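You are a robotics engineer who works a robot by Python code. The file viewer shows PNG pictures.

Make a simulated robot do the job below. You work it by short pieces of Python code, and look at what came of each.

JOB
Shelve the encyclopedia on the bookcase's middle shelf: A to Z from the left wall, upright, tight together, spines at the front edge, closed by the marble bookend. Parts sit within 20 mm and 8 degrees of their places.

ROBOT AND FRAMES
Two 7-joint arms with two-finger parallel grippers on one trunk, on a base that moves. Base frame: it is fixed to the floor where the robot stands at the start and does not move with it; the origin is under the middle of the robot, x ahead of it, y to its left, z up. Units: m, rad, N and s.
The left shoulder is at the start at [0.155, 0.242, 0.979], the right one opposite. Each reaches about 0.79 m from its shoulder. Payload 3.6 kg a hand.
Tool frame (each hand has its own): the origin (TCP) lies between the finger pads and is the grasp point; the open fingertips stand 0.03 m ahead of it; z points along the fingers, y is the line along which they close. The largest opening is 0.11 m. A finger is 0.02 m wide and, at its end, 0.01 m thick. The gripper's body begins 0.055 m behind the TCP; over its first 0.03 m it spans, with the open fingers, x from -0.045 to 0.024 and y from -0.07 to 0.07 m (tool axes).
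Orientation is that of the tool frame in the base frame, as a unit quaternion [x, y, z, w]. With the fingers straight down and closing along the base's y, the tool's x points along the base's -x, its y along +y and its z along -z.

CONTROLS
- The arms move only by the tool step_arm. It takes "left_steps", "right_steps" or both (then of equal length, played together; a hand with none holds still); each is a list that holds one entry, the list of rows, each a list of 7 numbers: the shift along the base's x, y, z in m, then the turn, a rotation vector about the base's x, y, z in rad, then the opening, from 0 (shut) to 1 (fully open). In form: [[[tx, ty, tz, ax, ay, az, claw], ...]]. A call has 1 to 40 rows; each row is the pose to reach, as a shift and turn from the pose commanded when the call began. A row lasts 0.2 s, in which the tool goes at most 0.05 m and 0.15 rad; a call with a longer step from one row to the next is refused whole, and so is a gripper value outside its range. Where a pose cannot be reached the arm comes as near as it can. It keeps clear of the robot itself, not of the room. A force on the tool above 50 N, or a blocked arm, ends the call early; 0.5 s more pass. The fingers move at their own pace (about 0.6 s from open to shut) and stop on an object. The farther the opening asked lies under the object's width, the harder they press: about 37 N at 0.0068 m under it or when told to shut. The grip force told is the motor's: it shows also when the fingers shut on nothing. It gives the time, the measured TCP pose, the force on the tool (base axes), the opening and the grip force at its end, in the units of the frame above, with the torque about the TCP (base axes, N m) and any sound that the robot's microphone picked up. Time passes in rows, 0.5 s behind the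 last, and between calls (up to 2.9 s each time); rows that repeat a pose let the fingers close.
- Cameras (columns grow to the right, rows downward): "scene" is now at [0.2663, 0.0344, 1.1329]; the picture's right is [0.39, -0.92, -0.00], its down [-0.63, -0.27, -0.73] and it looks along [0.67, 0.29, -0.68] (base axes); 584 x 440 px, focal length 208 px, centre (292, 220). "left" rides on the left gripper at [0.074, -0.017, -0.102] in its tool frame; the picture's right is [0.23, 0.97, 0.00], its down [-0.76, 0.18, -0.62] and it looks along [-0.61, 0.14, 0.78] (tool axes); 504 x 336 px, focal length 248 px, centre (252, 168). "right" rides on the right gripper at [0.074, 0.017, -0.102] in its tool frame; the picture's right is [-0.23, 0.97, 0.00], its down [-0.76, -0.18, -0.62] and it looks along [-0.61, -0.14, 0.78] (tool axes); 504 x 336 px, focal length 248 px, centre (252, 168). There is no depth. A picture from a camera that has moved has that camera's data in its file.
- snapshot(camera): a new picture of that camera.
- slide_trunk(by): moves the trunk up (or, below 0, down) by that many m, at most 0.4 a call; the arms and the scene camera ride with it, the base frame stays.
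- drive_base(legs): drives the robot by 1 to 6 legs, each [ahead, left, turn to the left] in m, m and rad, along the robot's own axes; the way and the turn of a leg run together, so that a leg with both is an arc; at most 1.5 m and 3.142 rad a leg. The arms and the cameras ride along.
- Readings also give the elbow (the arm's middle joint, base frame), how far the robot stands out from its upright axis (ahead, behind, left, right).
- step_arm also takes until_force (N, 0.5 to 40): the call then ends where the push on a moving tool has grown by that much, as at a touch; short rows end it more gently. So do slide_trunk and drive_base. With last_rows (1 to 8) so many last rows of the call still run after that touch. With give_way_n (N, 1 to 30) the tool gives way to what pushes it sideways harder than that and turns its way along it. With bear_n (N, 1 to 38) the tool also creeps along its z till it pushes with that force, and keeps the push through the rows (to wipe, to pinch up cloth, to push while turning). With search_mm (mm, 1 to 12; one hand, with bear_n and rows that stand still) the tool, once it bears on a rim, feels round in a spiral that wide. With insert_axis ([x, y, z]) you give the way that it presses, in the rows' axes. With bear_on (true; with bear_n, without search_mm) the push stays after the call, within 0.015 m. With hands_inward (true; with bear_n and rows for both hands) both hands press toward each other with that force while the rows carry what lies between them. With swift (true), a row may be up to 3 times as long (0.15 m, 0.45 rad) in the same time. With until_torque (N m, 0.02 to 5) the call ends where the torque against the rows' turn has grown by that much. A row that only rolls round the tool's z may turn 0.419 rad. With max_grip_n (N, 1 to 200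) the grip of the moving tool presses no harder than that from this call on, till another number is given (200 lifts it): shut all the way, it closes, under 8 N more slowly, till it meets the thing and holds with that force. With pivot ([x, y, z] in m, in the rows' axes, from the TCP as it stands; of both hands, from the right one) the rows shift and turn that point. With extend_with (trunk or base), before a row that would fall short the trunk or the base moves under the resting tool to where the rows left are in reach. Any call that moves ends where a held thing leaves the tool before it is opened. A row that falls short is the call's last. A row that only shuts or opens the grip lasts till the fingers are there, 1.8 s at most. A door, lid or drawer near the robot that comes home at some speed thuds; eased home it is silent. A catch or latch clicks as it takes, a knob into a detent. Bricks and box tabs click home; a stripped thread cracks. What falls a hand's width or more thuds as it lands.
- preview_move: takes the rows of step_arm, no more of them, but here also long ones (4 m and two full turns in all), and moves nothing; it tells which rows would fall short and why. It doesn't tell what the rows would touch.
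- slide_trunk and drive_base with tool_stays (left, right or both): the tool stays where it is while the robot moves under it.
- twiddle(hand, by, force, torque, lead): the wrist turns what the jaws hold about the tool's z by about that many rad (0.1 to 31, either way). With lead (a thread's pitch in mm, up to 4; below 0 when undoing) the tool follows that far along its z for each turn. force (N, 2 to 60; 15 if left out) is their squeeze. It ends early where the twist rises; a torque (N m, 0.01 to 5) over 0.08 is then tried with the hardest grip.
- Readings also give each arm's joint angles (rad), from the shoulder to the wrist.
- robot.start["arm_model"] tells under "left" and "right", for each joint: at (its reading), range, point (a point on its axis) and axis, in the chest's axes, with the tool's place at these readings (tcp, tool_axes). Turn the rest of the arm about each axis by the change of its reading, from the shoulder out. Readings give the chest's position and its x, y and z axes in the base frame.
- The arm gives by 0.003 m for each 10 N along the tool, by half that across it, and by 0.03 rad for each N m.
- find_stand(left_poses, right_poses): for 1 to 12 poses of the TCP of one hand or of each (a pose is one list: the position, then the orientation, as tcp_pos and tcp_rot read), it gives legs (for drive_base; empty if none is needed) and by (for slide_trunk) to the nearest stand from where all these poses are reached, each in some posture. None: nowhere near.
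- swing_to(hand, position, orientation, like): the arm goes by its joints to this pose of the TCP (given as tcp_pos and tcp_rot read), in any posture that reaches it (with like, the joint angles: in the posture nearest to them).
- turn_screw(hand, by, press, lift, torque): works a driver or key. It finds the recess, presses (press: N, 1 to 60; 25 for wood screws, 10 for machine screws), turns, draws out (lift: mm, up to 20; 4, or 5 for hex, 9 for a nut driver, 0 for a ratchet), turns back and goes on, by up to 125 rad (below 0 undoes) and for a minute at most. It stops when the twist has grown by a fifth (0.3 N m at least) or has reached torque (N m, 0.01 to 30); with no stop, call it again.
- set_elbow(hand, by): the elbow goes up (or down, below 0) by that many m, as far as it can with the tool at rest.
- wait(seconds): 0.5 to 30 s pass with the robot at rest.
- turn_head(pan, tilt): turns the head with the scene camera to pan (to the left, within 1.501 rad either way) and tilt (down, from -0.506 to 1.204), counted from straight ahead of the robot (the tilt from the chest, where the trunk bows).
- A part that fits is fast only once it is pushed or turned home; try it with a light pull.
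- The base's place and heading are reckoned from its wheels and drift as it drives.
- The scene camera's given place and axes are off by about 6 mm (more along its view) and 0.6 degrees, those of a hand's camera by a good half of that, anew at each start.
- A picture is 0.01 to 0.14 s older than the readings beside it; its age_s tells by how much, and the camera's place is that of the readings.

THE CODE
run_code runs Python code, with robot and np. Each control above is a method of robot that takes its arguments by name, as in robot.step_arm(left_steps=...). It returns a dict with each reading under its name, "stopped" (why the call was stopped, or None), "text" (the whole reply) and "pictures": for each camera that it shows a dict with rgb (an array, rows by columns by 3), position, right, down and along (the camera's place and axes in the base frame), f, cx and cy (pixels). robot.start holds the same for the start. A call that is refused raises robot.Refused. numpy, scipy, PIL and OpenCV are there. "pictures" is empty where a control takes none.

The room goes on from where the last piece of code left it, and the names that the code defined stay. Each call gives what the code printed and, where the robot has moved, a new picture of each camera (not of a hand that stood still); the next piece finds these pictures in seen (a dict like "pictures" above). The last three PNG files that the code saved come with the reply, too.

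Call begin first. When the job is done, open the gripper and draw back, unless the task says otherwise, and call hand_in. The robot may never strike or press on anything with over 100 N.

Request:
begin()

```text
The code runs in /workdir/runs/start0.
time_s: 0.0
left_tcp_pos: [0.4319, 0.3727, 0.9381]
left_tcp_rot: [-0.001, 1.0, 0.0, 0.0]
left_wrist_force: [0.3, 0.5, -0.2]
left_torque: [-0.01, 0.01, 0.01]
left_finger_gap: 0.1097
left_grip_force: 0.0
left_joint angles: [0.452, 2.155, 0.127, 2.14, 2.683, -1.698, 1.059]
left_elbow: [0.1723, 0.4993, 1.1572]
right_tcp_pos: [0.3484, -0.021, 0.9547]
right_tcp_rot: [0.0, 1.0, 0.0, 0.0]
right_wrist_force: [-0.9, -0.6, 0.7]
right_torque: [0.03, 0.0, 0.0]
right_finger_gap: 0.1098
right_grip_force: 0.1
right_joint angles: [2.19, 0.197, -1.148, 2.152, -1.943, 2.288, -1.911]
right_elbow: [0.4555, -0.2761, 1.0625]
trunk travel left (down, up): [-0.1, 0.663]
robot x, y, heading: [-0.0009, -0.0022, -0.004]
stands out: [0.529, 0.312, 0.579, 0.349]
chest position: [0.1369, -0.001, 0.9869]
chest axes: [[0.9254, -0.0001, -0.379], [0.0, 1.0, -0.0002], [0.379, 0.0002, 0.9254]]
head pan, tilt: [0.401, 0.747]
at 0 s; pictures: scene, right, left
```

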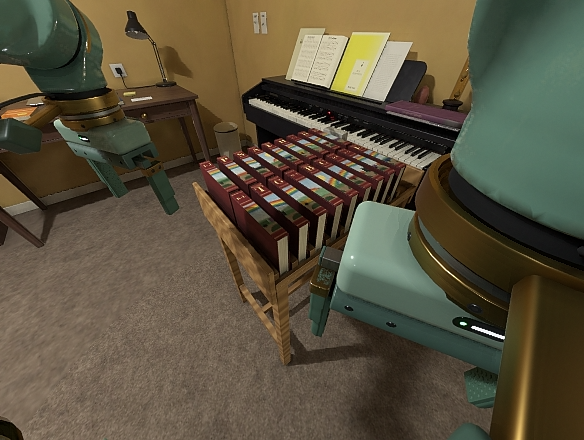

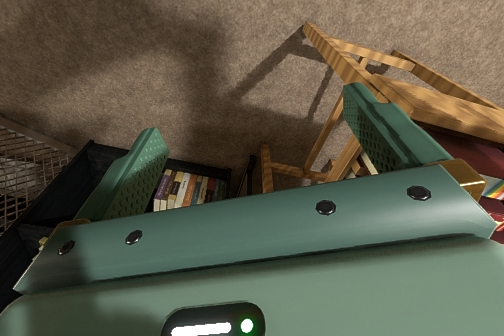

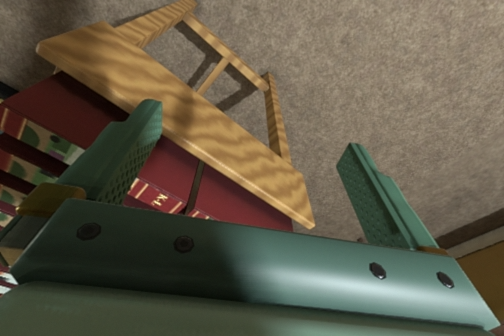

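```python
import numpy as np, cv2, json
from PIL import Image
print(robot.start.keys())
print({k:v for k,v in robot.start.items() if k not in ('pictures','text')})
print({k:(v if k!='rgb' else v.shape) for k,v in robot.start['pictures']['scene'].items()})
def save(p,name,s=2):
    im=Image.fromarray(p['rgb'])
    im=im.resize((im.width*s,im.height*s),Image.LANCZOS); im.save(name)
r=robot.turn_head(pan=-0.6,tilt=0.3)
print(r['text'])
print(r['pictures'].keys())
r=robot.snapshot(camera='scene')
save(r['pictures']['scene'],'a.png')
```

```text
dict_keys(['stopped', 'text', 'time_s', 'left_tcp_pos', 'left_tcp_rot', 'left_wrist_force', 'left_torque', 'left_finger_gap', 'left_grip_force', 'left_joint angles', 'left_elbow', 'right_tcp_pos', 'right_tcp_rot', 'right_wrist_force', 'right_torque', 'right_finger_gap', 'right_grip_force', 'right_joint angles', 'right_elbow', 'trunk travel left (down, up)', 'robot x, y, heading', 'stands out', 'chest position', 'chest axes', 'head pan, tilt', 'pictures', 'arm_model'])
{'stopped': None, 'time_s': 0.0, 'left_tcp_pos': [0.4319, 0.3727, 0.9381], 'left_tcp_rot': [-0.001, 1.0, 0.0, 0.0], 'left_wrist_force': [0.3, 0.5, -0.2], 'left_torque': [-0.01, 0.01, 0.01], 'left_finger_gap': 0.1097, 'left_grip_force': 0.0, 'left_joint angles': [0.452, 2.155, 0.127, 2.14, 2.683, -1.698, 1.059], 'left_elbow': [0.1723, 0.4993, 1.1572], 'right_tcp_pos': [0.3484, -0.021, 0.9547], 'right_tcp_rot': [0.0, 1.0, 0.0, 0.0], 'right_wrist_force': [-0.9, -0.6, 0.7], 'right_torque': [0.03, 0.0, 0.0], 'right_finger_gap': 0.1098, 'right_grip_force': 0.1, 'right_joint angles': [2.19, 0.197, -1.148, 2.152, -1.943, 2.288, -1.911], 'right_elbow': [0.4555, -0.2761, 1.0625], 'trunk travel left (down, up)': [-0.1, 0.663], 'robot x, y, heading': [-0.0009, -0.0022, -0.004], 'stands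 out': [0.529, 0.312, 0.579, 0.349], 'chest position': [0.1369, -0.001, 0.9869], 'chest axes': [[0.9254, -0.0001, -0.379], [0.0, 1.0, -0.0002], [0.379, 0.0002, 0.9254]], 'head pan, tilt': [0.401, 0.747], 'arm_model': {'left': {'at': [0.45291, 2.15478, 0.12793, 2.1403, 2.68327, -1.69873, 1.05976], 'range': [[-1.15192, 2.96706], [-0.40143, 2.56563], [-2.56563, 2.56563], [0.03491, 2.51327], [-2.86234, 2.86234], [-2.86234, 2.86234], [-3.00197, 3.00197]], 'point': [[0.0192, 0.1735, 0.0001], [0.0192, 0.2415, 0.0001], [-0.0034, 0.3196, 0.0465], [-0.0315, 0.4998, 0.1702], [0.0534, 0.4722, 0.2073], [0.2183, 0.3725, 0.2424], [0.2392, 0.3725, 0.1915]], 'axis': [[0.0001, -1.0, -0.0002], [0.8989, 0.0, 0.4381], [0.2416, -0.8342, -0.4957], [0.4773, 0.5469, -0.6878], [-0.8418, 0.5091, -0.1793], [-0.8883, -0.4247, 0.175], [-0.3807, -0.0005, 0.9247]], 'slides': [False, False, False, False, False, False, False], 'tcp': [0.2906, 0.3726, 0.0667], 'tool_axes': [[-0.9247, -0.0012, -0.3807], [-0.0013, 1.0, 0.0], [0.3807, 0.0005, -0.9247]]}, 'right': {'at': [2.19091, 0.19687, -1.14843, 2.15182, -1.94273, 2.28778, -1.91148], 'range': [[-1.15192, 2.96706], [-0.40143, 2.56563], [-2.56563, 2.56563], [0.03491, 2.51327], [-2.86234, 2.86234], [-2.86234, 2.86234], [-3.00197, 3.00197]], 'point': [[0.0193, -0.1738, 0.0001], [0.0193, -0.2419, 0.0], [0.0939, -0.2602, 0.0534], [0.2654, -0.2768, 0.1908], [0.2358, -0.1885, 0.2165], [0.1348, -0.021, 0.2268], [0.1555, -0.021, 0.1759]], 'axis': [[0.0001, -1.0, -0.0002], [0.5817, 0.0002, -0.8134], [0.7977, -0.1957, 0.5705], [-0.5958, -0.4022, 0.6952], [-0.5159, 0.855, 0.0525], [-0.5671, 0.2901, -0.7708], [0.3772, 0.0008, -0.9261]], 'slides': [False, False, False, False, False, False, False], 'tcp': [0.2065, -0.0209, 0.0508], 'tool_axes': [[-0.9261, 0.0005, -0.3773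], [0.0001, 1.0, 0.0009], [0.3772, 0.0008, -0.9261]]}}}
{'position': array([0.2663, 0.0344, 1.1329]), 'right': array([ 3.911e-01, -9.203e-01, -1.000e-04]), 'down': array([-0.6263, -0.2661, -0.7328]), 'along': array([ 0.6744,  0.2867, -0.6804]), 'f': 207.5, 'cx': 292.0, 'cy': 220.0, 'age_s': 0.03, 'rgb': (440, 584, 3)}
time_s: 1.7
left_tcp_pos: [0.4322, 0.3726, 0.9379]
left_tcp_rot: [-0.001, 1.0, 0.0, -0.001]
left_wrist_force: [-0.2, -0.2, -0.2]
left_torque: [0.02, -0.03, 0.02]
left_finger_gap: 0.1097
left_grip_force: 0.0
left_joint angles: [0.45, 2.155, 0.129, 2.14, 2.683, -1.698, 1.059]
left_elbow: [0.1729, 0.5014, 1.1582]
right_tcp_pos: [0.3485, -0.021, 0.9548]
right_tcp_rot: [0.0, 1.0, 0.0, -0.001]
right_wrist_force: [-0.5, 0.1, 0.1]
right_torque: [0.0, 0.02, -0.01]
right_finger_gap: 0.1098
right_grip_force: 0.1
right_joint angles: [2.192, 0.197, -1.148, 2.152, -1.941, 2.288, -1.911]
right_elbow: [0.4555, -0.2761, 1.0625]
trunk travel left (down, up): [-0.1, 0.663]
robot x, y, heading: [-0.0009, -0.0022, -0.004]
stands out: [0.529, 0.312, 0.579, 0.349]
chest position: [0.1369, -0.001, 0.9869]
chest axes: [[0.9254, -0.0001, -0.379], [0.0, 1.0, -0.0002], [0.379, 0.0002, 0.9254]]
head pan, tilt: [-0.6, 0.3]
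dict_keys([])
at 2 s; pictures: scene, a.png
```

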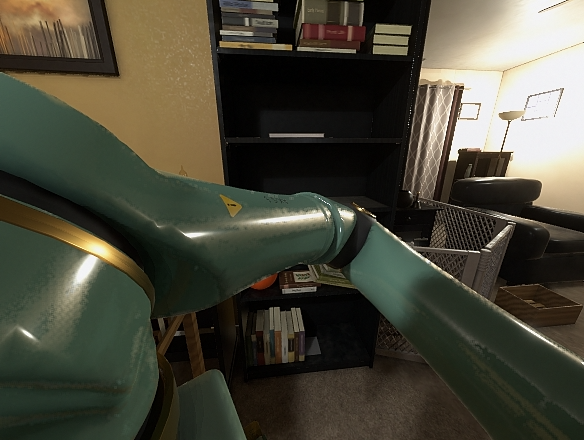

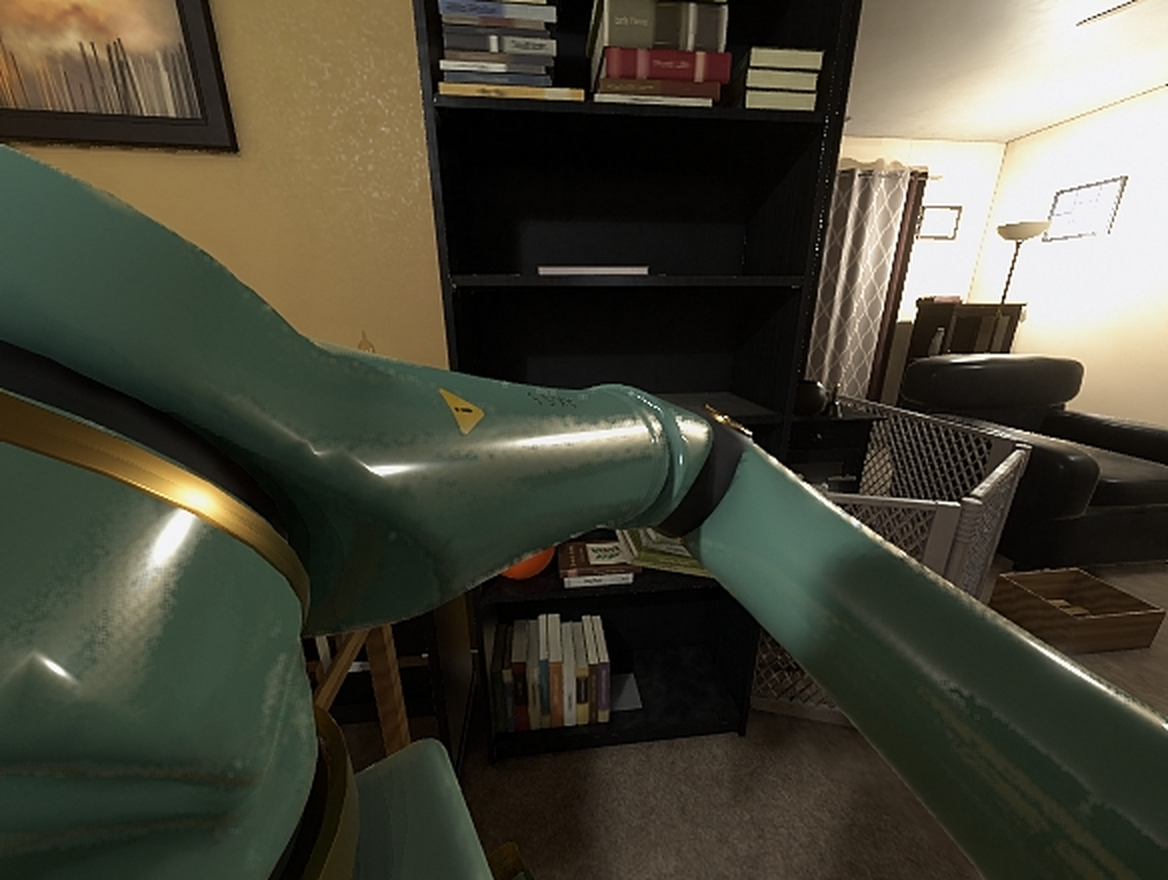

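```python
r=robot.slide_trunk(by=0.35)
print(r['text'])
def look(pan,tilt,name=None,s=2):
    robot.turn_head(pan=pan,tilt=tilt)
    r=robot.snapshot(camera='scene')
    p=r['pictures']['scene']
    if name: save(p,name,s)
    print({k:(np.round(v,4) if k!='rgb' else v.shape) for k,v in p.items()})
    return p
P1=look(0.3,0.8,'a.png')
P2=look(-0.6,0.6,'b.png')
```

```text
time_s: 6.5
left_tcp_pos: [0.4312, 0.373, 1.2863]
left_tcp_rot: [-0.001, 1.0, -0.003, 0.002]
left_wrist_force: [0.4, -0.3, 1.3]
left_torque: [0.0, 0.0, -0.01]
left_finger_gap: 0.1097
left_grip_force: 0.0
left_joint angles: [-0.351, 2.436, 0.264, 1.707, 2.779, -1.482, 0.735]
left_elbow: [0.1565, 0.4378, 1.5475]
right_tcp_pos: [0.3476, -0.0201, 1.3034]
right_tcp_rot: [0.0, 1.0, 0.002, 0.0]
right_wrist_force: [-1.1, 0.2, 0.7]
right_torque: [0.0, 0.02, 0.02]
right_finger_gap: 0.1098
right_grip_force: 0.0
right_joint angles: [2.124, 0.305, -1.606, 1.829, -1.682, 1.895, -2.236]
right_elbow: [0.3063, -0.3077, 1.4829]
trunk travel left (down, up): [-0.45, 0.313]
robot x, y, heading: [-0.0009, -0.0022, -0.004]
stands out: [0.49, 0.312, 0.513, 0.359]
chest position: [0.0171, -0.0015, 1.3356]
chest axes: [[0.9989, 0.0, -0.0478], [0.0, 1.0, -0.0002], [0.0478, 0.0002, 0.9989]]
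head pan, tilt: [-0.6, 0.3]
{'position': array([0.1136, 0.0256, 1.4887]), 'right': array([ 2.970e-01, -9.549e-01,  1.000e-04]), 'down': array([-0.6839, -0.2128, -0.6979]), 'along': array([ 0.6664,  0.2072, -0.7162]), 'f': np.float64(207.5), 'cx': np.float64(292.0), 'cy': np.float64(220.0), 'age_s': np.float64(0.033), 'rgb': (440, 584, 3)}
{'position': array([ 0.1096, -0.0523,  1.5063]), 'right': array([-5.636e-01, -8.260e-01,  3.000e-04]), 'down': array([-0.4675,  0.3186, -0.8246]), 'along': array([ 0.681 , -0.4649, -0.5658]), 'f': np.float64(207.5), 'cx': np.float64(292.0), 'cy': np.float64(220.0), 'age_s': np.float64(0.03), 'rgb': (440, 584, 3)}
at 10 s; pictures: scene, right, left, a.png, b.png
```

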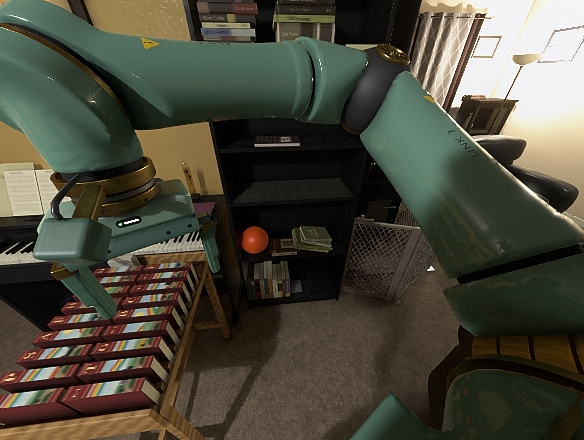

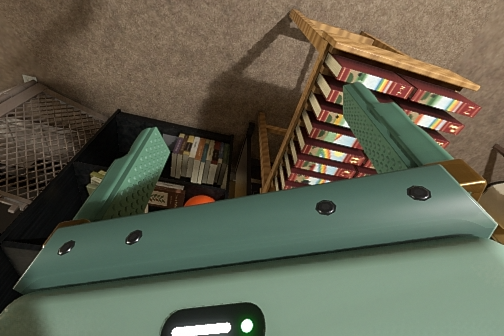

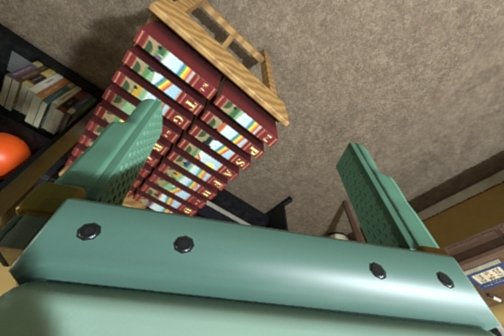

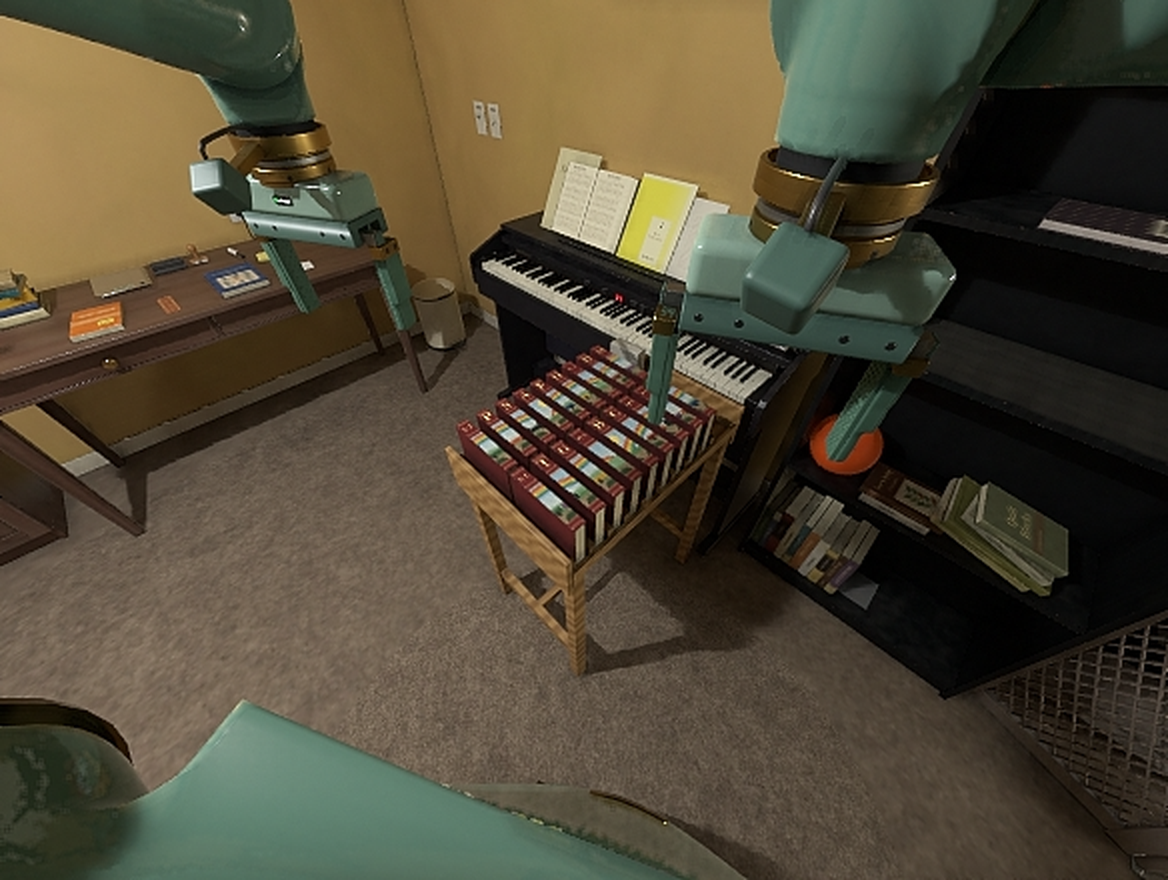

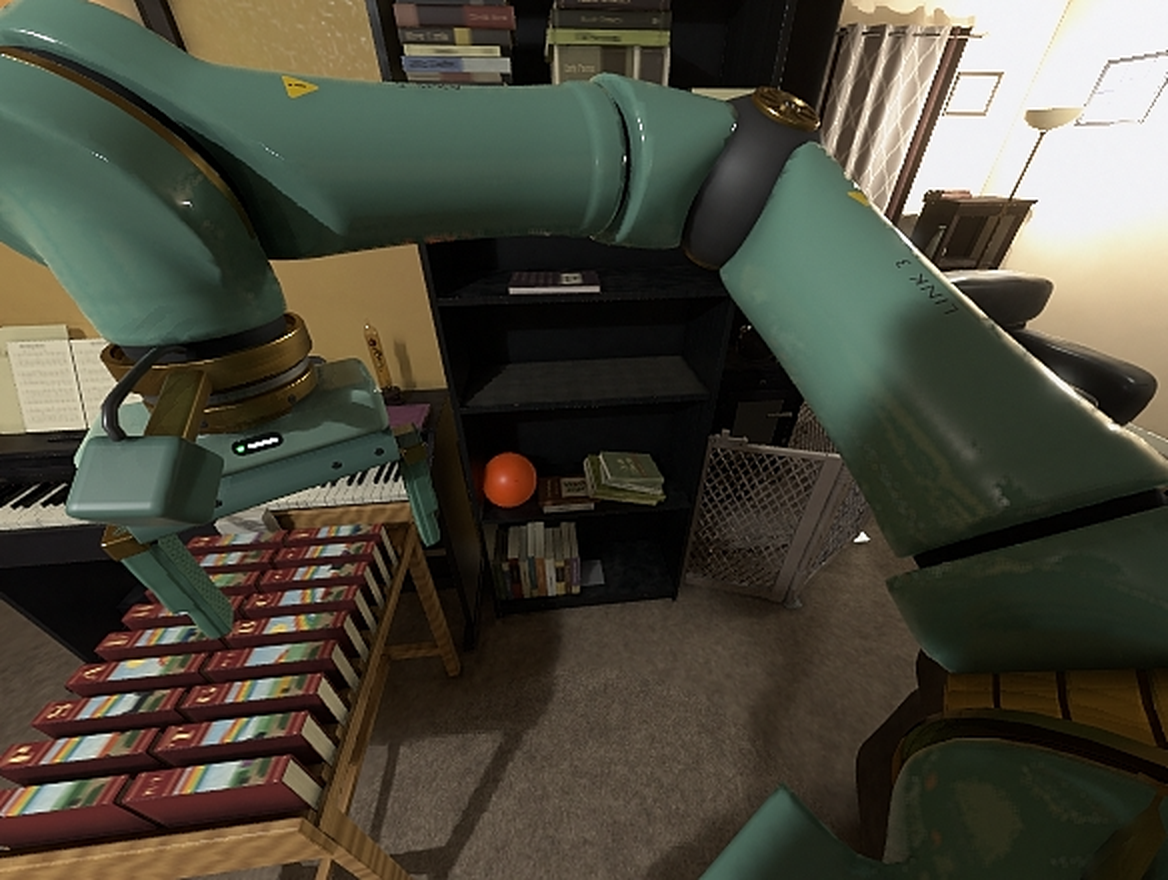

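```python
from scipy.spatial.transform import Rotation as R, Slerp
np.set_printoptions(precision=4,suppress=True,linewidth=160)
def ray(p,u,v):
    d=p['along']+p['right']*(u-p['cx'])/p['f']+p['down']*(v-p['cy'])/p['f']
    return np.array(p['position']),d/np.linalg.norm(d)
def onz(p,u,v,z):
    o,d=ray(p,u,v); return o+d*(z-o[2])/d[2]
def onplane(p,u,v,p0,n):
    o,d=ray(p,u,v); return o+d*np.dot(np.array(p0)-o,n)/np.dot(d,n)
def proj(p,X):
    d=np.array(X)-p['position']; z=d@p['along']
    return np.stack([p['cx']+p['f']*(d@p['right'])/z,p['cy']+p['f']*(d@p['down'])/z],-1)
def tri(obs):
    A=np.zeros((3,3));b=np.zeros(3)
    for p,u,v in obs:
        o,d=ray(p,u,v);M=np.eye(3)-np.outer(d,d);A+=M;b+=M@o
    X=np.linalg.solve(A,b)
    return X,[np.round(proj(p,X)-[u,v],1) for p,u,v in obs]
print('case foot L',onz(P2,496/2,616/2,0),'R',onz(P2,677/2,599/2,0))
print('case foot L',onz(P1,742/2,549/2,0),'R',onz(P1,945/2,697/2,0))
print('rack feet',onz(P1,581/2,674/2,0),onz(P1,683/2,563/2,0),onz(P1,510/2,594/2,0),onz(P2,455/2,677/2,0))
P0=robot.start['pictures']['scene']
print(tri([(P0,193,183),(P1,446/2,449/2)]))
print(tri([(P0,199,165),(P1,458/2,426/2)]))
print(tri([(P0,277,238),(P1,574/2,530/2)]))
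```

```text
case foot L [ 1.1004 -0.3067  0.    ] R [ 0.7513 -0.9543  0.    ]
case foot L [ 1.1064 -0.3257  0.    ] R [ 0.7634 -0.9535 -0.    ]
rack feet [0.4874 0.1519 0.    ] [ 0.9758 -0.1093  0.    ] [0.6626 0.4813 0.    ] [ 0.9656 -0.0904  0.    ]
(array([0.6485, 0.5282, 0.7818]), [array([-0.1,  0.1]), array([ 0.1, -0.1])])
(array([0.6714, 0.4987, 0.8398]), [array([ 0.9, -0.7]), array([-0.5,  0.5])])
(array([0.4909, 0.1607, 0.8494]), [array([-0.5,  0.2]), array([ 0.2, -0.2])])
at 10 s; pictures: none, as the robot has not moved
```

```python
S={'r':r}
def upd(r):
    S['r']=r; return r
def state():
    return upd(robot.wait(seconds=0.5))
def pose(h):
    r=S['r']; return np.array(r[h+'_tcp_pos']),R.from_quat(r[h+'_tcp_rot'])
def brief(r,h='left'):
    p,q=np.array(r[h+'_tcp_pos']),R.from_quat(r[h+'_tcp_rot'])
    print(h,'t',r['time_s'],'p',p,'F',r[h+'_wrist_force'],'T',r[h+'_torque'],'gap',r[h+'_finger_gap'],'gf',r[h+'_grip_force'],'stopped',r['stopped'])
GR={'left':1.0,'right':1.0}
def mkrows(h,wps,step=0.04,astep=0.12,p0=None,q0=None):
    # wps: list of (pos,rot,grip); None keeps
    if p0 is None: p0,q0=pose(h)
    rows=[];pc,qc,g=p0,q0,GR[h]
    for (p,q,gg) in wps:
        p=pc if p is None else np.array(p,float); q=qc if q is None else q
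        if gg is not None: g=gg
        dv=(q*qc.inv()).as_rotvec()
        n=max(1,int(np.ceil(max(np.linalg.norm(p-pc)/step,np.linalg.norm(dv)/astep))))
        for i in range(1,n+1):
            pi=pc+(p-pc)*i/n; qi=R.from_rotvec(dv*i/n)*qc
            rows.append([*map(float,pi-p0),*map(float,(qi*q0.inv()).as_rotvec()),float(g)])
        pc,qc=p,q
    return rows,g
def move(h,wps,step=0.04,astep=0.12,hold=0,**kw):
    rows,g=mkrows(h,wps,step,astep)
    rows+= [rows[-1]]*hold
    assert len(rows)<=40,len(rows)
    r=robot.step_arm(**{h+'_steps':[rows]},**kw); GR[h]=g
    return upd(r)
r=state()
p,q=pose('right')
rows,_=mkrows('right',[([0.25,-0.42,1.2],None,None)])
print(robot.preview_move(right_steps=[rows])['text'])
r=move('right',[([0.25,-0.42,1.2],None,None)])
print(r['text'])
```

```text
right hand would fall short: row 10, 11 (row 10: joint 7 at its end (1 is at the shoulder); short by 0.035 m and 0.0 rad; another posture of the arm reaches the last pose; with extend_with the robot looks for a place from which the rows are in reach)
time_s: 12.7
left_tcp_pos: [0.431, 0.3729, 1.288]
left_tcp_rot: [-0.001, 1.0, 0.002, 0.002]
left_wrist_force: [0.1, 0.0, -0.2]
left_torque: [-0.01, -0.02, 0.02]
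left_finger_gap: 0.1097
left_grip_force: 0.1
left_joint angles: [-0.351, 2.443, 0.264, 1.709, 2.779, -1.484, 0.738]
left_elbow: [0.1566, 0.4381, 1.5494]
right_tcp_pos: [0.2652, -0.3496, 1.2193]
right_tcp_rot: [0.002, 1.0, 0.0, -0.001]
right_wrist_force: [0.2, -0.6, 0.4]
right_torque: [0.0, 0.03, -0.01]
right_finger_gap: 0.1098
right_grip_force: 0.1
right_joint angles: [2.234, 1.55, -1.871, 2.435, -2.098, 2.204, -3.012]
right_elbow: [0.0692, -0.5507, 1.3489]
right hand out of reach, approached as far as the arm can: row 10 (row 10: joint 7 at its end (1 is at the shoulder); short by 0.036 m and 0.0 rad)
right joints allow a turn about the tool's z of: [5.934, 0.0]
trunk travel left (down, up): [-0.45, 0.313]
robot x, y, heading: [-0.0009, -0.0022, -0.004]
stands out: [0.489, 0.312, 0.511, 0.619]
chest position: [0.0168, -0.0018, 1.3357]
chest axes: [[0.9989, 0.0, -0.0475], [0.0, 1.0, 0.0001], [0.0475, -0.0001, 0.9989]]
head pan, tilt: [-0.599, 0.6]
at 13 s; pictures: scene, right
```

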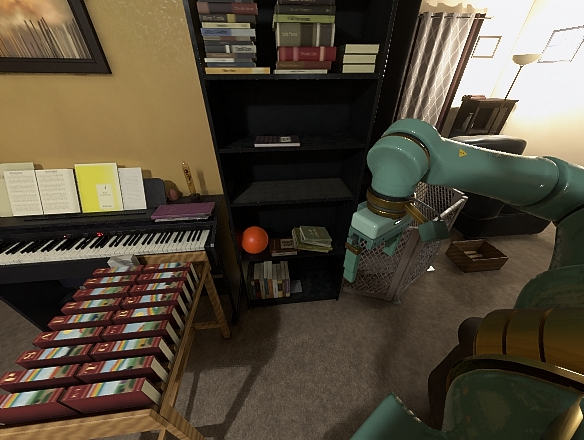

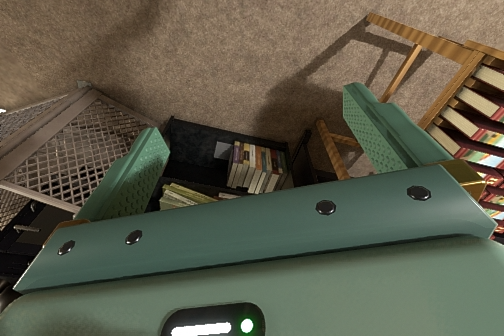

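```python
P3=look(-0.55,0.1,'a.png')
P4=look(-1.3,0.9,'b.png',1)
P5=look(1.3,0.9,'c.png',1)
```

```text
{'position': array([ 0.1159, -0.0512,  1.5551]), 'right': array([-0.5232, -0.8522,  0.0002]), 'down': array([-0.086 ,  0.0526, -0.9949]), 'along': array([ 0.8479, -0.5205, -0.1008]), 'f': np.float64(207.5), 'cx': np.float64(292.0), 'cy': np.float64(220.0), 'age_s': np.float64(0.03), 'rgb': (440, 584, 3)}
{'position': array([ 0.0537, -0.0762,  1.4802]), 'right': array([-0.9632, -0.2687,  0.0003]), 'down': array([-0.211 ,  0.7555, -0.6202]), 'along': array([ 0.1665, -0.5975, -0.7844]), 'f': np.float64(207.5), 'cx': np.float64(292.0), 'cy': np.float64(220.0), 'age_s': np.float64(0.024), 'rgb': (440, 584, 3)}
{'position': array([0.0535, 0.0762, 1.4802]), 'right': array([ 0.9641, -0.2657, -0.0003]), 'down': array([-0.2086, -0.7561, -0.6203]), 'along': array([ 0.1646,  0.5981, -0.7844]), 'f': np.float64(207.5), 'cx': np.float64(292.0), 'cy': np.float64(220.0), 'age_s': np.float64(0.049), 'rgb': (440, 584, 3)}
at 18 s; pictures: scene, a.png, b.png, c.png
```

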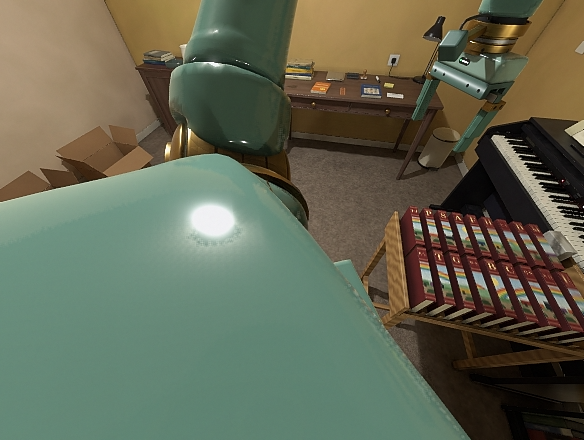

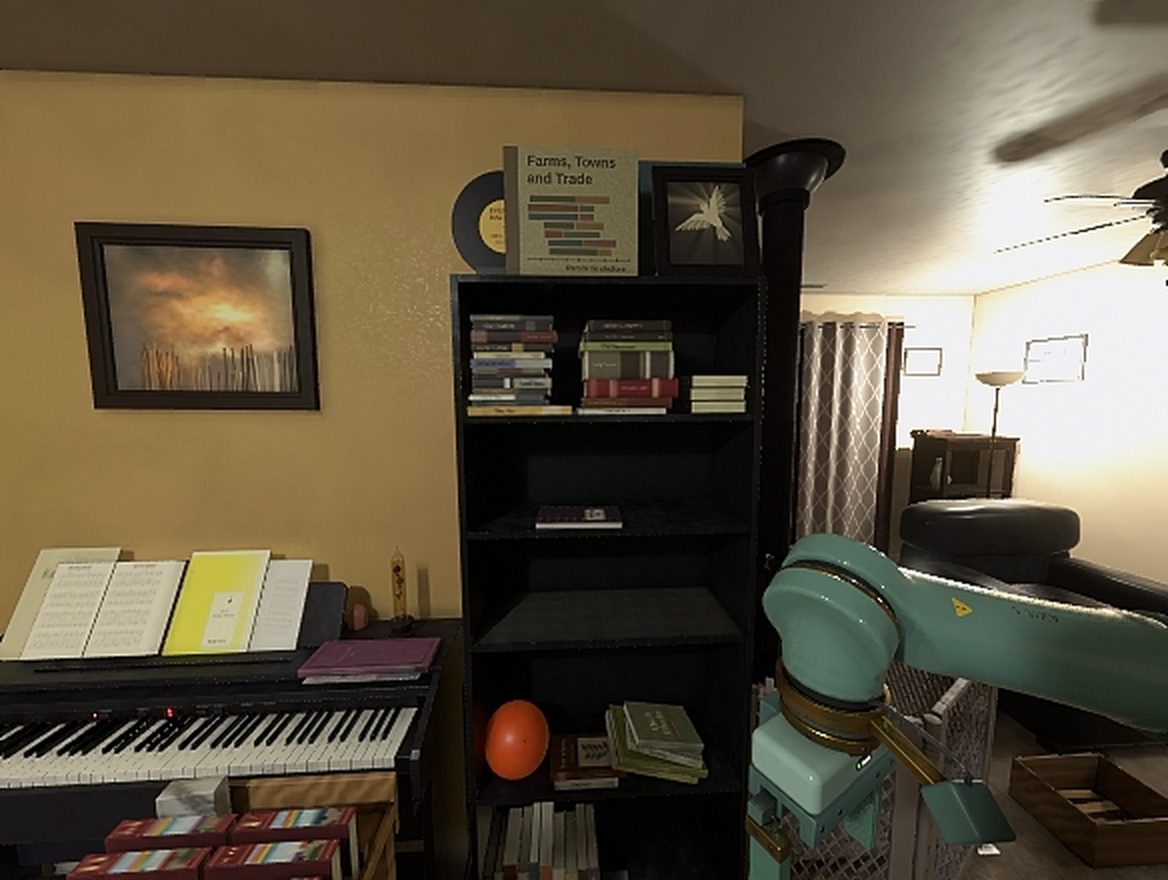

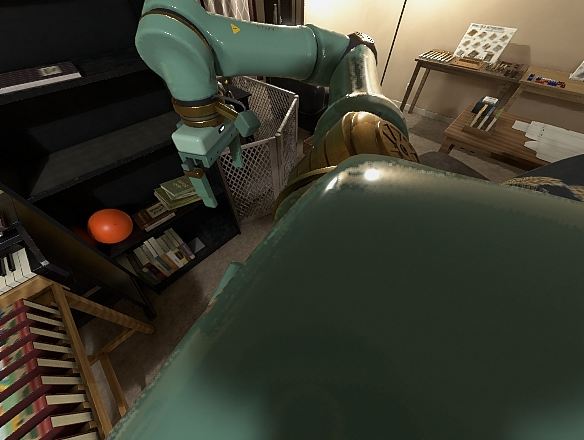

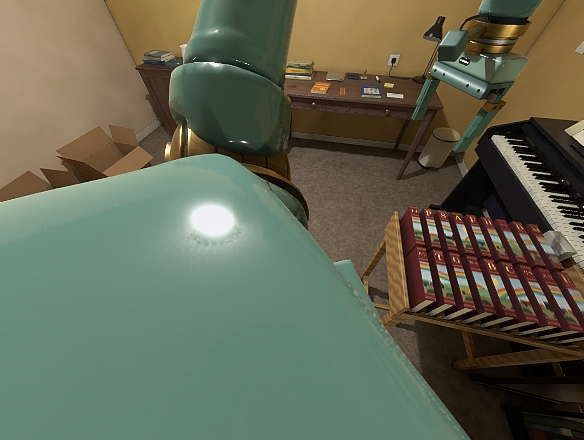

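```python
TH=-0.493
RW=R.from_euler('z',TH)
def W(p): return RW.inv().apply(np.array(p,float))
def B(p): return RW.apply(np.array(p,float))
ex=B([1,0,0])
for uv in [(470,652),(744,642),(466,537),(752,530),(464,418),(757,415)]:
    print(uv,W(onplane(P3,uv[0]/2,uv[1]/2,B([1.12,0,0]),ex)))
r=upd(robot.drive_base(legs=[[0,0,TH+0.004]]))
print(r['text'])
P6=look(0.6,0.85,'a.png')
```

```text
(470, 652) [1.12   0.2379 0.9231]
(744, 642) [ 1.12   -0.4638  0.9247]
(466, 537) [1.12   0.2394 1.2191]
(752, 530) [ 1.12   -0.4725  1.2234]
(464, 418) [1.12  0.236 1.508]
(757, 415) [ 1.12   -0.4729  1.5136]
time_s: 20.1
left_tcp_pos: [0.5566, 0.1252, 1.2877]
left_tcp_rot: [0.243, 0.97, 0.002, 0.002]
left_wrist_force: [0.8, -0.4, 0.1]
left_torque: [-0.01, -0.01, 0.01]
left_finger_gap: 0.1097
left_grip_force: 0.1
left_joint angles: [-0.351, 2.443, 0.264, 1.709, 2.779, -1.484, 0.74]
left_elbow: [0.3455, 0.309, 1.5499]
right_tcp_pos: [0.0703, -0.4323, 1.2189]
right_tcp_rot: [0.243, 0.97, -0.001, -0.001]
right_wrist_force: [0.5, -0.2, 0.3]
right_torque: [-0.02, 0.02, -0.02]
right_finger_gap: 0.1098
right_grip_force: 0.1
right_joint angles: [2.234, 1.55, -1.871, 2.435, -2.098, 2.204, -3.012]
right_elbow: [-0.1998, -0.5206, 1.3502]
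trunk travel left (down, up): [-0.449, 0.314]
robot x, y, heading: [0.0014, -0.0004, -0.496]
stands out: [0.49, 0.292, 0.511, 0.619]
chest position: [0.0142, -0.0082, 1.3362]
chest axes: [[0.8805, -0.4716, -0.0476], [0.4722, 0.8815, -0.0003], [0.0421, -0.0222, 0.9989]]
head pan, tilt: [1.302, 0.902]
{'position': array([ 0.1101, -0.0061,  1.4843]), 'right': array([ 0.1112, -0.9938, -0.0002]), 'down': array([-0.7475, -0.0835, -0.659 ]), 'along': array([ 0.6549,  0.0734, -0.7522]), 'f': np.float64(207.5), 'cx': np.float64(292.0), 'cy': np.float64(220.0), 'age_s': np.float64(0.037), 'rgb': (440, 584, 3)}
at 22 s; pictures: scene, right, left, a.png
```

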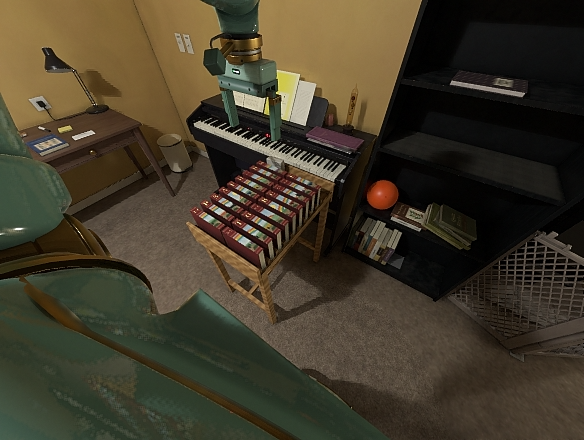

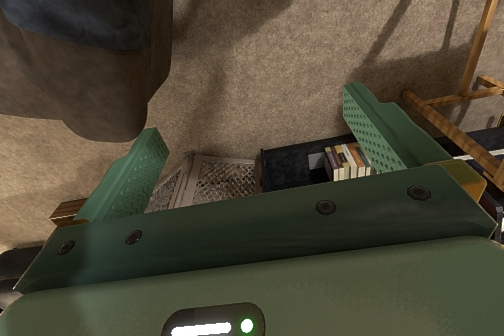

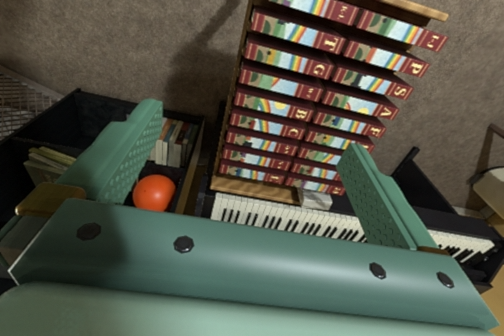

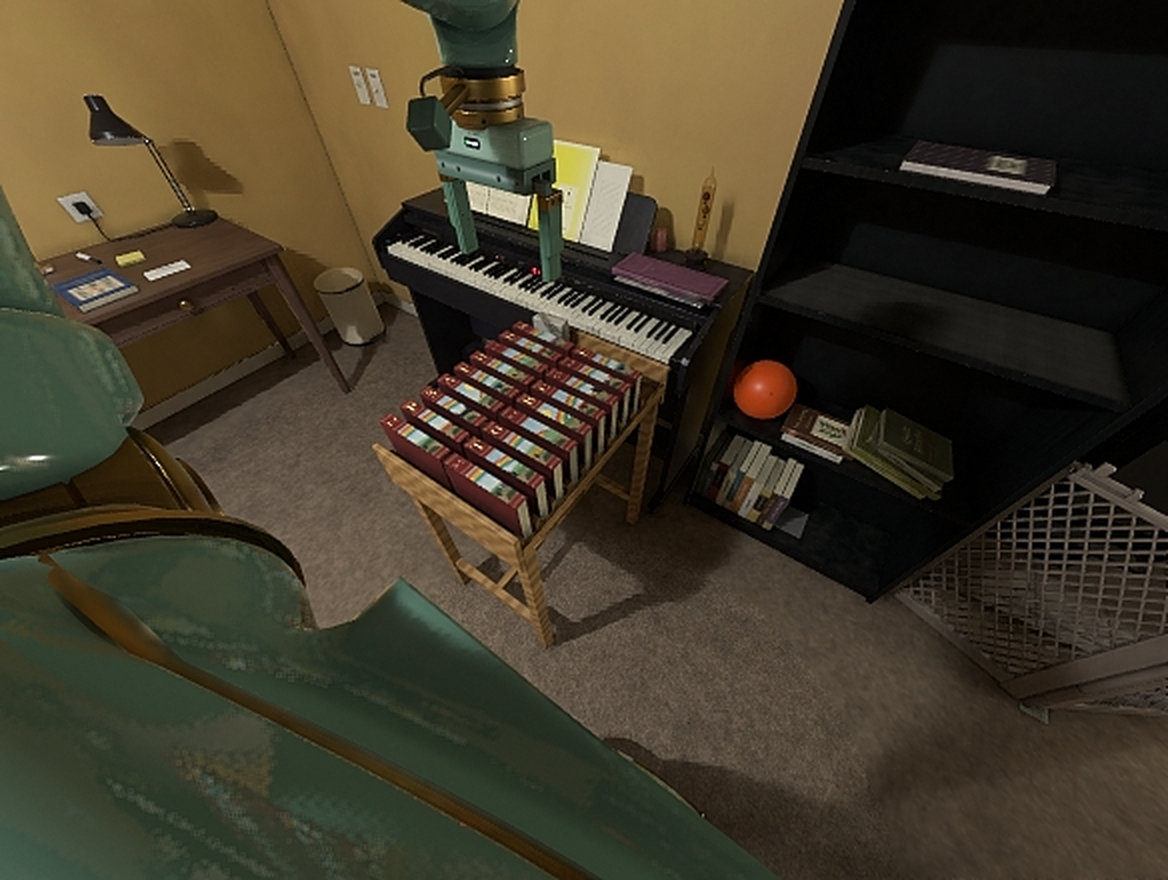

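```python
AM=robot.start['arm_model']
def rotm(a,t):
    K=np.array([[0,-a[2],a[1]],[a[2],0,-a[0]],[-a[1],a[0],0]]); return np.eye(3)+np.sin(t)*K+(1-np.cos(t))*K@K
MD={h:dict(at=np.array(AM[h]['at']),rg=np.array(AM[h]['range']),pt=np.array(AM[h]['point']),ax=np.array([np.array(a)/np.linalg.norm(a) for a in AM[h]['axis']]),tcp=np.array(AM[h]['tcp']),ta=R.from_matrix(np.array(AM[h]['tool_axes']).T).as_matrix()) for h in ('left','right')}
def fk(h,q,full=False):
    m=MD[h];Rm=np.eye(3);t=np.zeros(3);pts=[];axs=[]
    for i in range(7):
        pts.append(Rm@m['pt'][i]+t);axs.append(Rm@m['ax'][i])
        Ri=rotm(m['ax'][i],q[i]-m['at'][i]); ti=m['pt'][i]-Ri@m['pt'][i]
        t=Rm@ti+t;Rm=Rm@Ri
    p=Rm@m['tcp']+t;Rt=Rm@m['ta']
    return (p,Rt,np.array(pts),np.array(axs)) if full else (p,Rt)
def chest(r): return np.array(r['chest position']),np.array(r['chest axes']).T
r=state()
c,Cm=chest(r)
for h in ('left','right'):
    p,Rt,pts,axs=fk(h,r[h+'_joint angles'],True)
    print(c+Cm@p,r[h+'_tcp_pos'],(R.from_matrix(Cm@Rt)*R.from_quat(r[h+'_tcp_rot']).inv()).magnitude(), c+Cm@pts[3],r[h+'_elbow'])
p,Rt,pts,axs=fk('left',np.zeros(7),True);print(p,Rt,pts,axs,sep='\n')
def ik(h,p,Rt,q0,it=100,w=0.05):
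    m=MD[h];q=np.array(q0,float);mid=m['rg'].mean(1);hw=(m['rg'][:,1]-m['rg'][:,0])/2
    for k in range(it):
        pp,RR,pts,axs=fk(h,q,True)
        e=np.r_[p-pp,0.3*R.from_matrix(Rt@RR.T).as_rotvec()]
        J=np.vstack([np.cross(axs,pp-pts).T,0.3*axs.T])
        Jp=J.T@np.linalg.inv(J@J.T+1e-4*np.eye(6))
        g=-((q-mid)/hw)**5*w*4
        dq=Jp@e+(np.eye(7)-Jp@J)@g*(k<it-10)
        n=np.abs(dq).max()
        if n>0.3:dq*=0.3/n
        q=np.clip(q+dq,m['rg'][:,0],m['rg'][:,1])
        if n<2e-4: break
    pp,RR=fk(h,q)
    err=np.linalg.norm(np.r_[p-pp,0.3*R.from_matrix(Rt@RR.T).as_rotvec()])
    return q,err,np.min(np.minimum(q-m['rg'][:,0],m['rg'][:,1]-q))
def Rax(x,z):
    x=np.array(x,float);z=np.array(z,float);z/=np.linalg.norm(z);x=x-z*(x@z);x/=np.linalg.norm(x)
    return R.from_matrix(np.array([x,np.cross(z,x),z]).T)
rng=np.random.default_rng(0)
def iks(h,p,Rt,n=20):
    out=[]
    for i in range(n):
        q0=rng.uniform(MD[h]['rg'][:,0],MD[h]['rg'][:,1])
        q,e,mg=ik(h,p,Rt,q0,it=60)
        if e<1e-3 and not any(np.abs(q-o[0]).max()<0.5 for o in out): out.append((q,mg))
    return out
for name,Rp,Rs in [('cam up',Rax([0,1,0],[0,0,-1]),Rax([0,0,1],[1,0,0])),('cam down',Rax([0,-1,0],[0,0,-1]),Rax([0,0,-1],[1,0,0]))]:
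    cW=np.array([0.4+0.06,0,1.15]);Cw=R.from_euler('y',0.2).as_matrix()
    print(name)
    for P,Rr in [([0.42,0.65,0.84],Rp),([0.85,0.45,0.84],Rp),([1.1,0.2,1.02],Rs),([1.1,-0.3,1.02],Rs)]:
        print(P)
        for q,mg in iks('left',Cw.T@(np.array(P)-cW),Cw.T@Rr.as_matrix()):
            print('   ',np.round(q,2),round(mg,2),np.round(cW+Cw@fk('left',q,True)[2][3],2))
```

```text
[0.5538 0.1252 1.2882] [0.5563, 0.1254, 1.2878] 0.004341468089268321 [0.3429 0.3106 1.5492] [0.3455, 0.309, 1.5499]
[ 0.068  -0.4334  1.2207] [0.0706, -0.4325, 1.2187] 0.0025551111108791935 [-0.2005 -0.5211  1.3481] [-0.1998, -0.5206, 1.3502]
[ 0.0197  0.2416 -0.79  ]
[[-1.     -0.0002  0.0005]
 [-0.0002  1.      0.    ]
 [-0.0005  0.     -1.    ]]
[[ 0.0192  0.1735  0.0001]
 [ 0.0192  0.2415  0.0001]
 [ 0.0193  0.2415 -0.0935]
 [ 0.0486  0.2415 -0.3119]
 [ 0.0194  0.2415 -0.4041]
 [ 0.0195  0.2416 -0.6   ]
 [ 0.0196  0.2415 -0.655 ]]
[[ 0.0001 -1.     -0.0002]
 [ 1.      0.0001  0.0006]
 [-0.0006 -0.0001  1.    ]
 [ 0.0002 -1.     -0.0001]
 [-0.0006 -0.      1.    ]
 [-0.     -0.8659  0.5002]
 [-0.0005 -0.      1.    ]]
cam up
[0.42, 0.65, 0.84]
    [-1.03  0.53  1.28  1.75 -2.46  1.84  0.18] 0.12 [0.24 0.42 1.05]
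    [ 0.68  0.58  1.91  1.75  0.45 -2.73 -2.69] 0.14 [0.58 0.44 0.92]
    [ 1.41  0.82  1.99  1.75  1.29  1.77 -1.61] 0.57 [0.66 0.49 1.07]
    [-0.77  0.47  1.37  1.75  1.83 -2.19 -1.71] 0.38 [0.26 0.41 0.99]
    [ 1.11  2.3  -1.99  1.75 -1.31  0.75  0.5 ] 0.27 [0.32 0.49 1.25]
[0.85, 0.45, 0.84]
    [ 1.3  -0.3   1.36  1.69  1.32  2.07 -0.45] 0.1 [0.75 0.18 1.01]
    [-0.8   2.09  0.36  1.69  2.09 -1.01 -0.92] 0.35 [0.63 0.51 1.21]
    [ 1.82 -0.24  2.01  1.69  1.19  1.35 -0.26] 0.16 [0.79 0.19 1.15]
    [-0.76  2.16  0.25  1.69 -1.47  0.91  1.68] 0.39 [0.64 0.5  1.23]
    [ 1.22  1.29 -1.27  1.69 -2.24  1.63  1.48] 0.63 [0.58 0.53 1.09]
    [ 1.13 -0.24  1.15  1.69 -0.1  -2.32 -1.94] 0.16 [0.73 0.19 0.97]
[1.1, 0.2, 1.02]
    [ 0.78  0.26 -0.42  1.65  2.6   0.79  0.51] 0.26 [0.67 0.31 0.91]
    [ 1.25  0.66 -1.23  1.65  2.47  1.07  1.25] 0.39 [0.71 0.41 1.02]
    [ 1.43  0.69 -1.5   1.65 -0.05 -1.13 -1.11] 0.87 [0.72 0.42 1.06]
    [ 0.96  0.51 -0.78  1.65 -0.15 -0.92 -1.74] 0.87 [0.69 0.37 0.96]
[1.1, -0.3, 1.02]
cam down
[0.42, 0.65, 0.84]
    [-0.39  2.1  -1.52  1.76 -1.87 -0.73 -0.77] 0.47 [0.55 0.53 1.25]
    [-0.78  0.48  1.37  1.75  1.83 -2.17  1.43] 0.37 [0.26 0.41 0.99]
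    [ 1.38  2.38 -1.99  1.76 -1.62  0.99 -2.61] 0.18 [0.28 0.48 1.22]
    [-1.15  0.56  1.25  1.75 -2.3   1.69 -2.86] 0.0 [0.24 0.43 1.08]
    [-0.26  2.1  -1.58  1.75  0.81  0.66  2.08] 0.47 [0.54 0.53 1.26]
    [ 2.08  0.98  1.87  1.75 -1.34 -1.17 -0.79] 0.7 [0.63 0.52 1.18]
[0.85, 0.45, 0.84]
    [ 1.23 -0.28  1.28  1.69 -0.31 -2.16  1.03] 0.12 [0.75 0.18 1.  ]
    [ 1.34  1.3  -1.42  1.69 -2.19  1.58 -1.63] 0.67 [0.58 0.53 1.1 ]
    [ 1.31 -0.3   1.38  1.69  1.31  2.05  2.69] 0.1 [0.76 0.18 1.01]
    [-0.77  2.14  0.29  1.69  2.13 -0.95  2.18] 0.38 [0.64 0.5  1.22]
    [ 1.42  1.3  -1.51  1.69  1.9  -1.55  2.44] 0.56 [0.58 0.53 1.11]
    [ 0.92  1.24 -0.88  1.69  1.86 -1.78  2.5 ] 0.5 [0.57 0.53 1.07]
    [-0.76  2.16  0.27  1.69 -1.49  0.93 -1.46] 0.39 [0.64 0.5  1.23]
[1.1, 0.2, 1.02]
    [ 0.71  0.04 -0.17  1.65 -0.05 -0.7   0.49] 0.44 [0.66 0.25 0.89]
    [ 1.43  0.69 -1.5   1.65  2.48  1.13 -1.73] 0.38 [0.72 0.42 1.06]
    [ 1.26  0.66 -1.25  1.65 -0.09 -1.07  1.83] 0.87 [0.71 0.41 1.03]
[1.1, -0.3, 1.02]
at 22 s; pictures: scene
```

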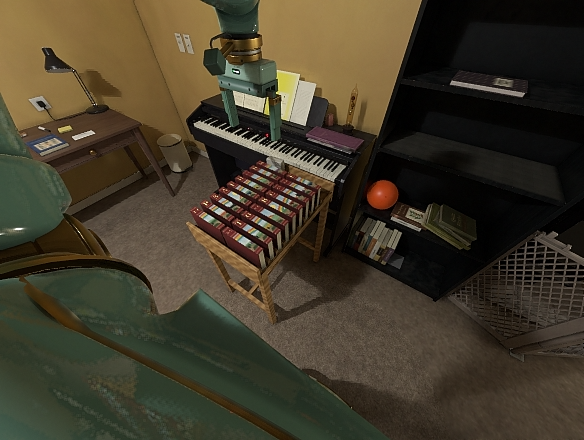

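```python
r=upd(robot.drive_base(legs=[[0.30,0,0],[0.2,-0.06,0]]))
print(r['text'])
P7=look(1.1,0.9,'a.png')
P8=look(0.0,0.7,'b.png')
```

```text
time_s: 28.2
left_tcp_pos: [0.9615, -0.1576, 1.2879]
left_tcp_rot: [0.24, 0.971, 0.001, 0.002]
left_wrist_force: [0.9, -0.1, -0.5]
left_torque: [0.05, -0.02, -0.03]
left_finger_gap: 0.1097
left_grip_force: 0.0
left_joint angles: [-0.351, 2.443, 0.264, 1.709, 2.779, -1.484, 0.738]
left_elbow: [0.7487, 0.0277, 1.552]
right_tcp_pos: [0.4779, -0.7179, 1.2201]
right_tcp_rot: [0.24, 0.971, -0.001, 0.0]
right_wrist_force: [0.0, 0.2, -0.5]
right_torque: [0.02, -0.01, 0.02]
right_finger_gap: 0.1098
right_grip_force: 0.1
right_joint angles: [2.234, 1.55, -1.871, 2.435, -2.098, 2.204, -3.012]
right_elbow: [0.2121, -0.8071, 1.3482]
trunk travel left (down, up): [-0.449, 0.314]
robot x, y, heading: [0.4042, -0.2878, -0.484]
stands out: [0.489, 0.324, 0.511, 0.619]
chest position: [0.4218, -0.2945, 1.3355]
chest axes: [[0.884, -0.4651, -0.0469], [0.4656, 0.885, 0.0001], [0.0415, -0.0219, 0.9989]]
head pan, tilt: [0.602, 0.852]
{'position': array([ 0.4998, -0.2555,  1.4804]), 'right': array([ 0.5777, -0.8163, -0.0003]), 'down': array([-0.6393, -0.4522, -0.6219]), 'along': array([ 0.5075,  0.3594, -0.7831]), 'f': np.float64(207.5), 'cx': np.float64(292.0), 'cy': np.float64(220.0), 'age_s': np.float64(0.024), 'rgb': (440, 584, 3)}
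{'position': array([ 0.5143, -0.3429,  1.4973]), 'right': array([-0.4648, -0.8854,  0.    ]), 'down': array([-0.5702,  0.2994, -0.765 ]), 'along': array([ 0.6774, -0.3556, -0.644 ]), 'f': np.float64(207.5), 'cx': np.float64(292.0), 'cy': np.float64(220.0), 'age_s': np.float64(0.051), 'rgb': (440, 584, 3)}
at 31 s; pictures: scene, right, left, a.png, b.png
```

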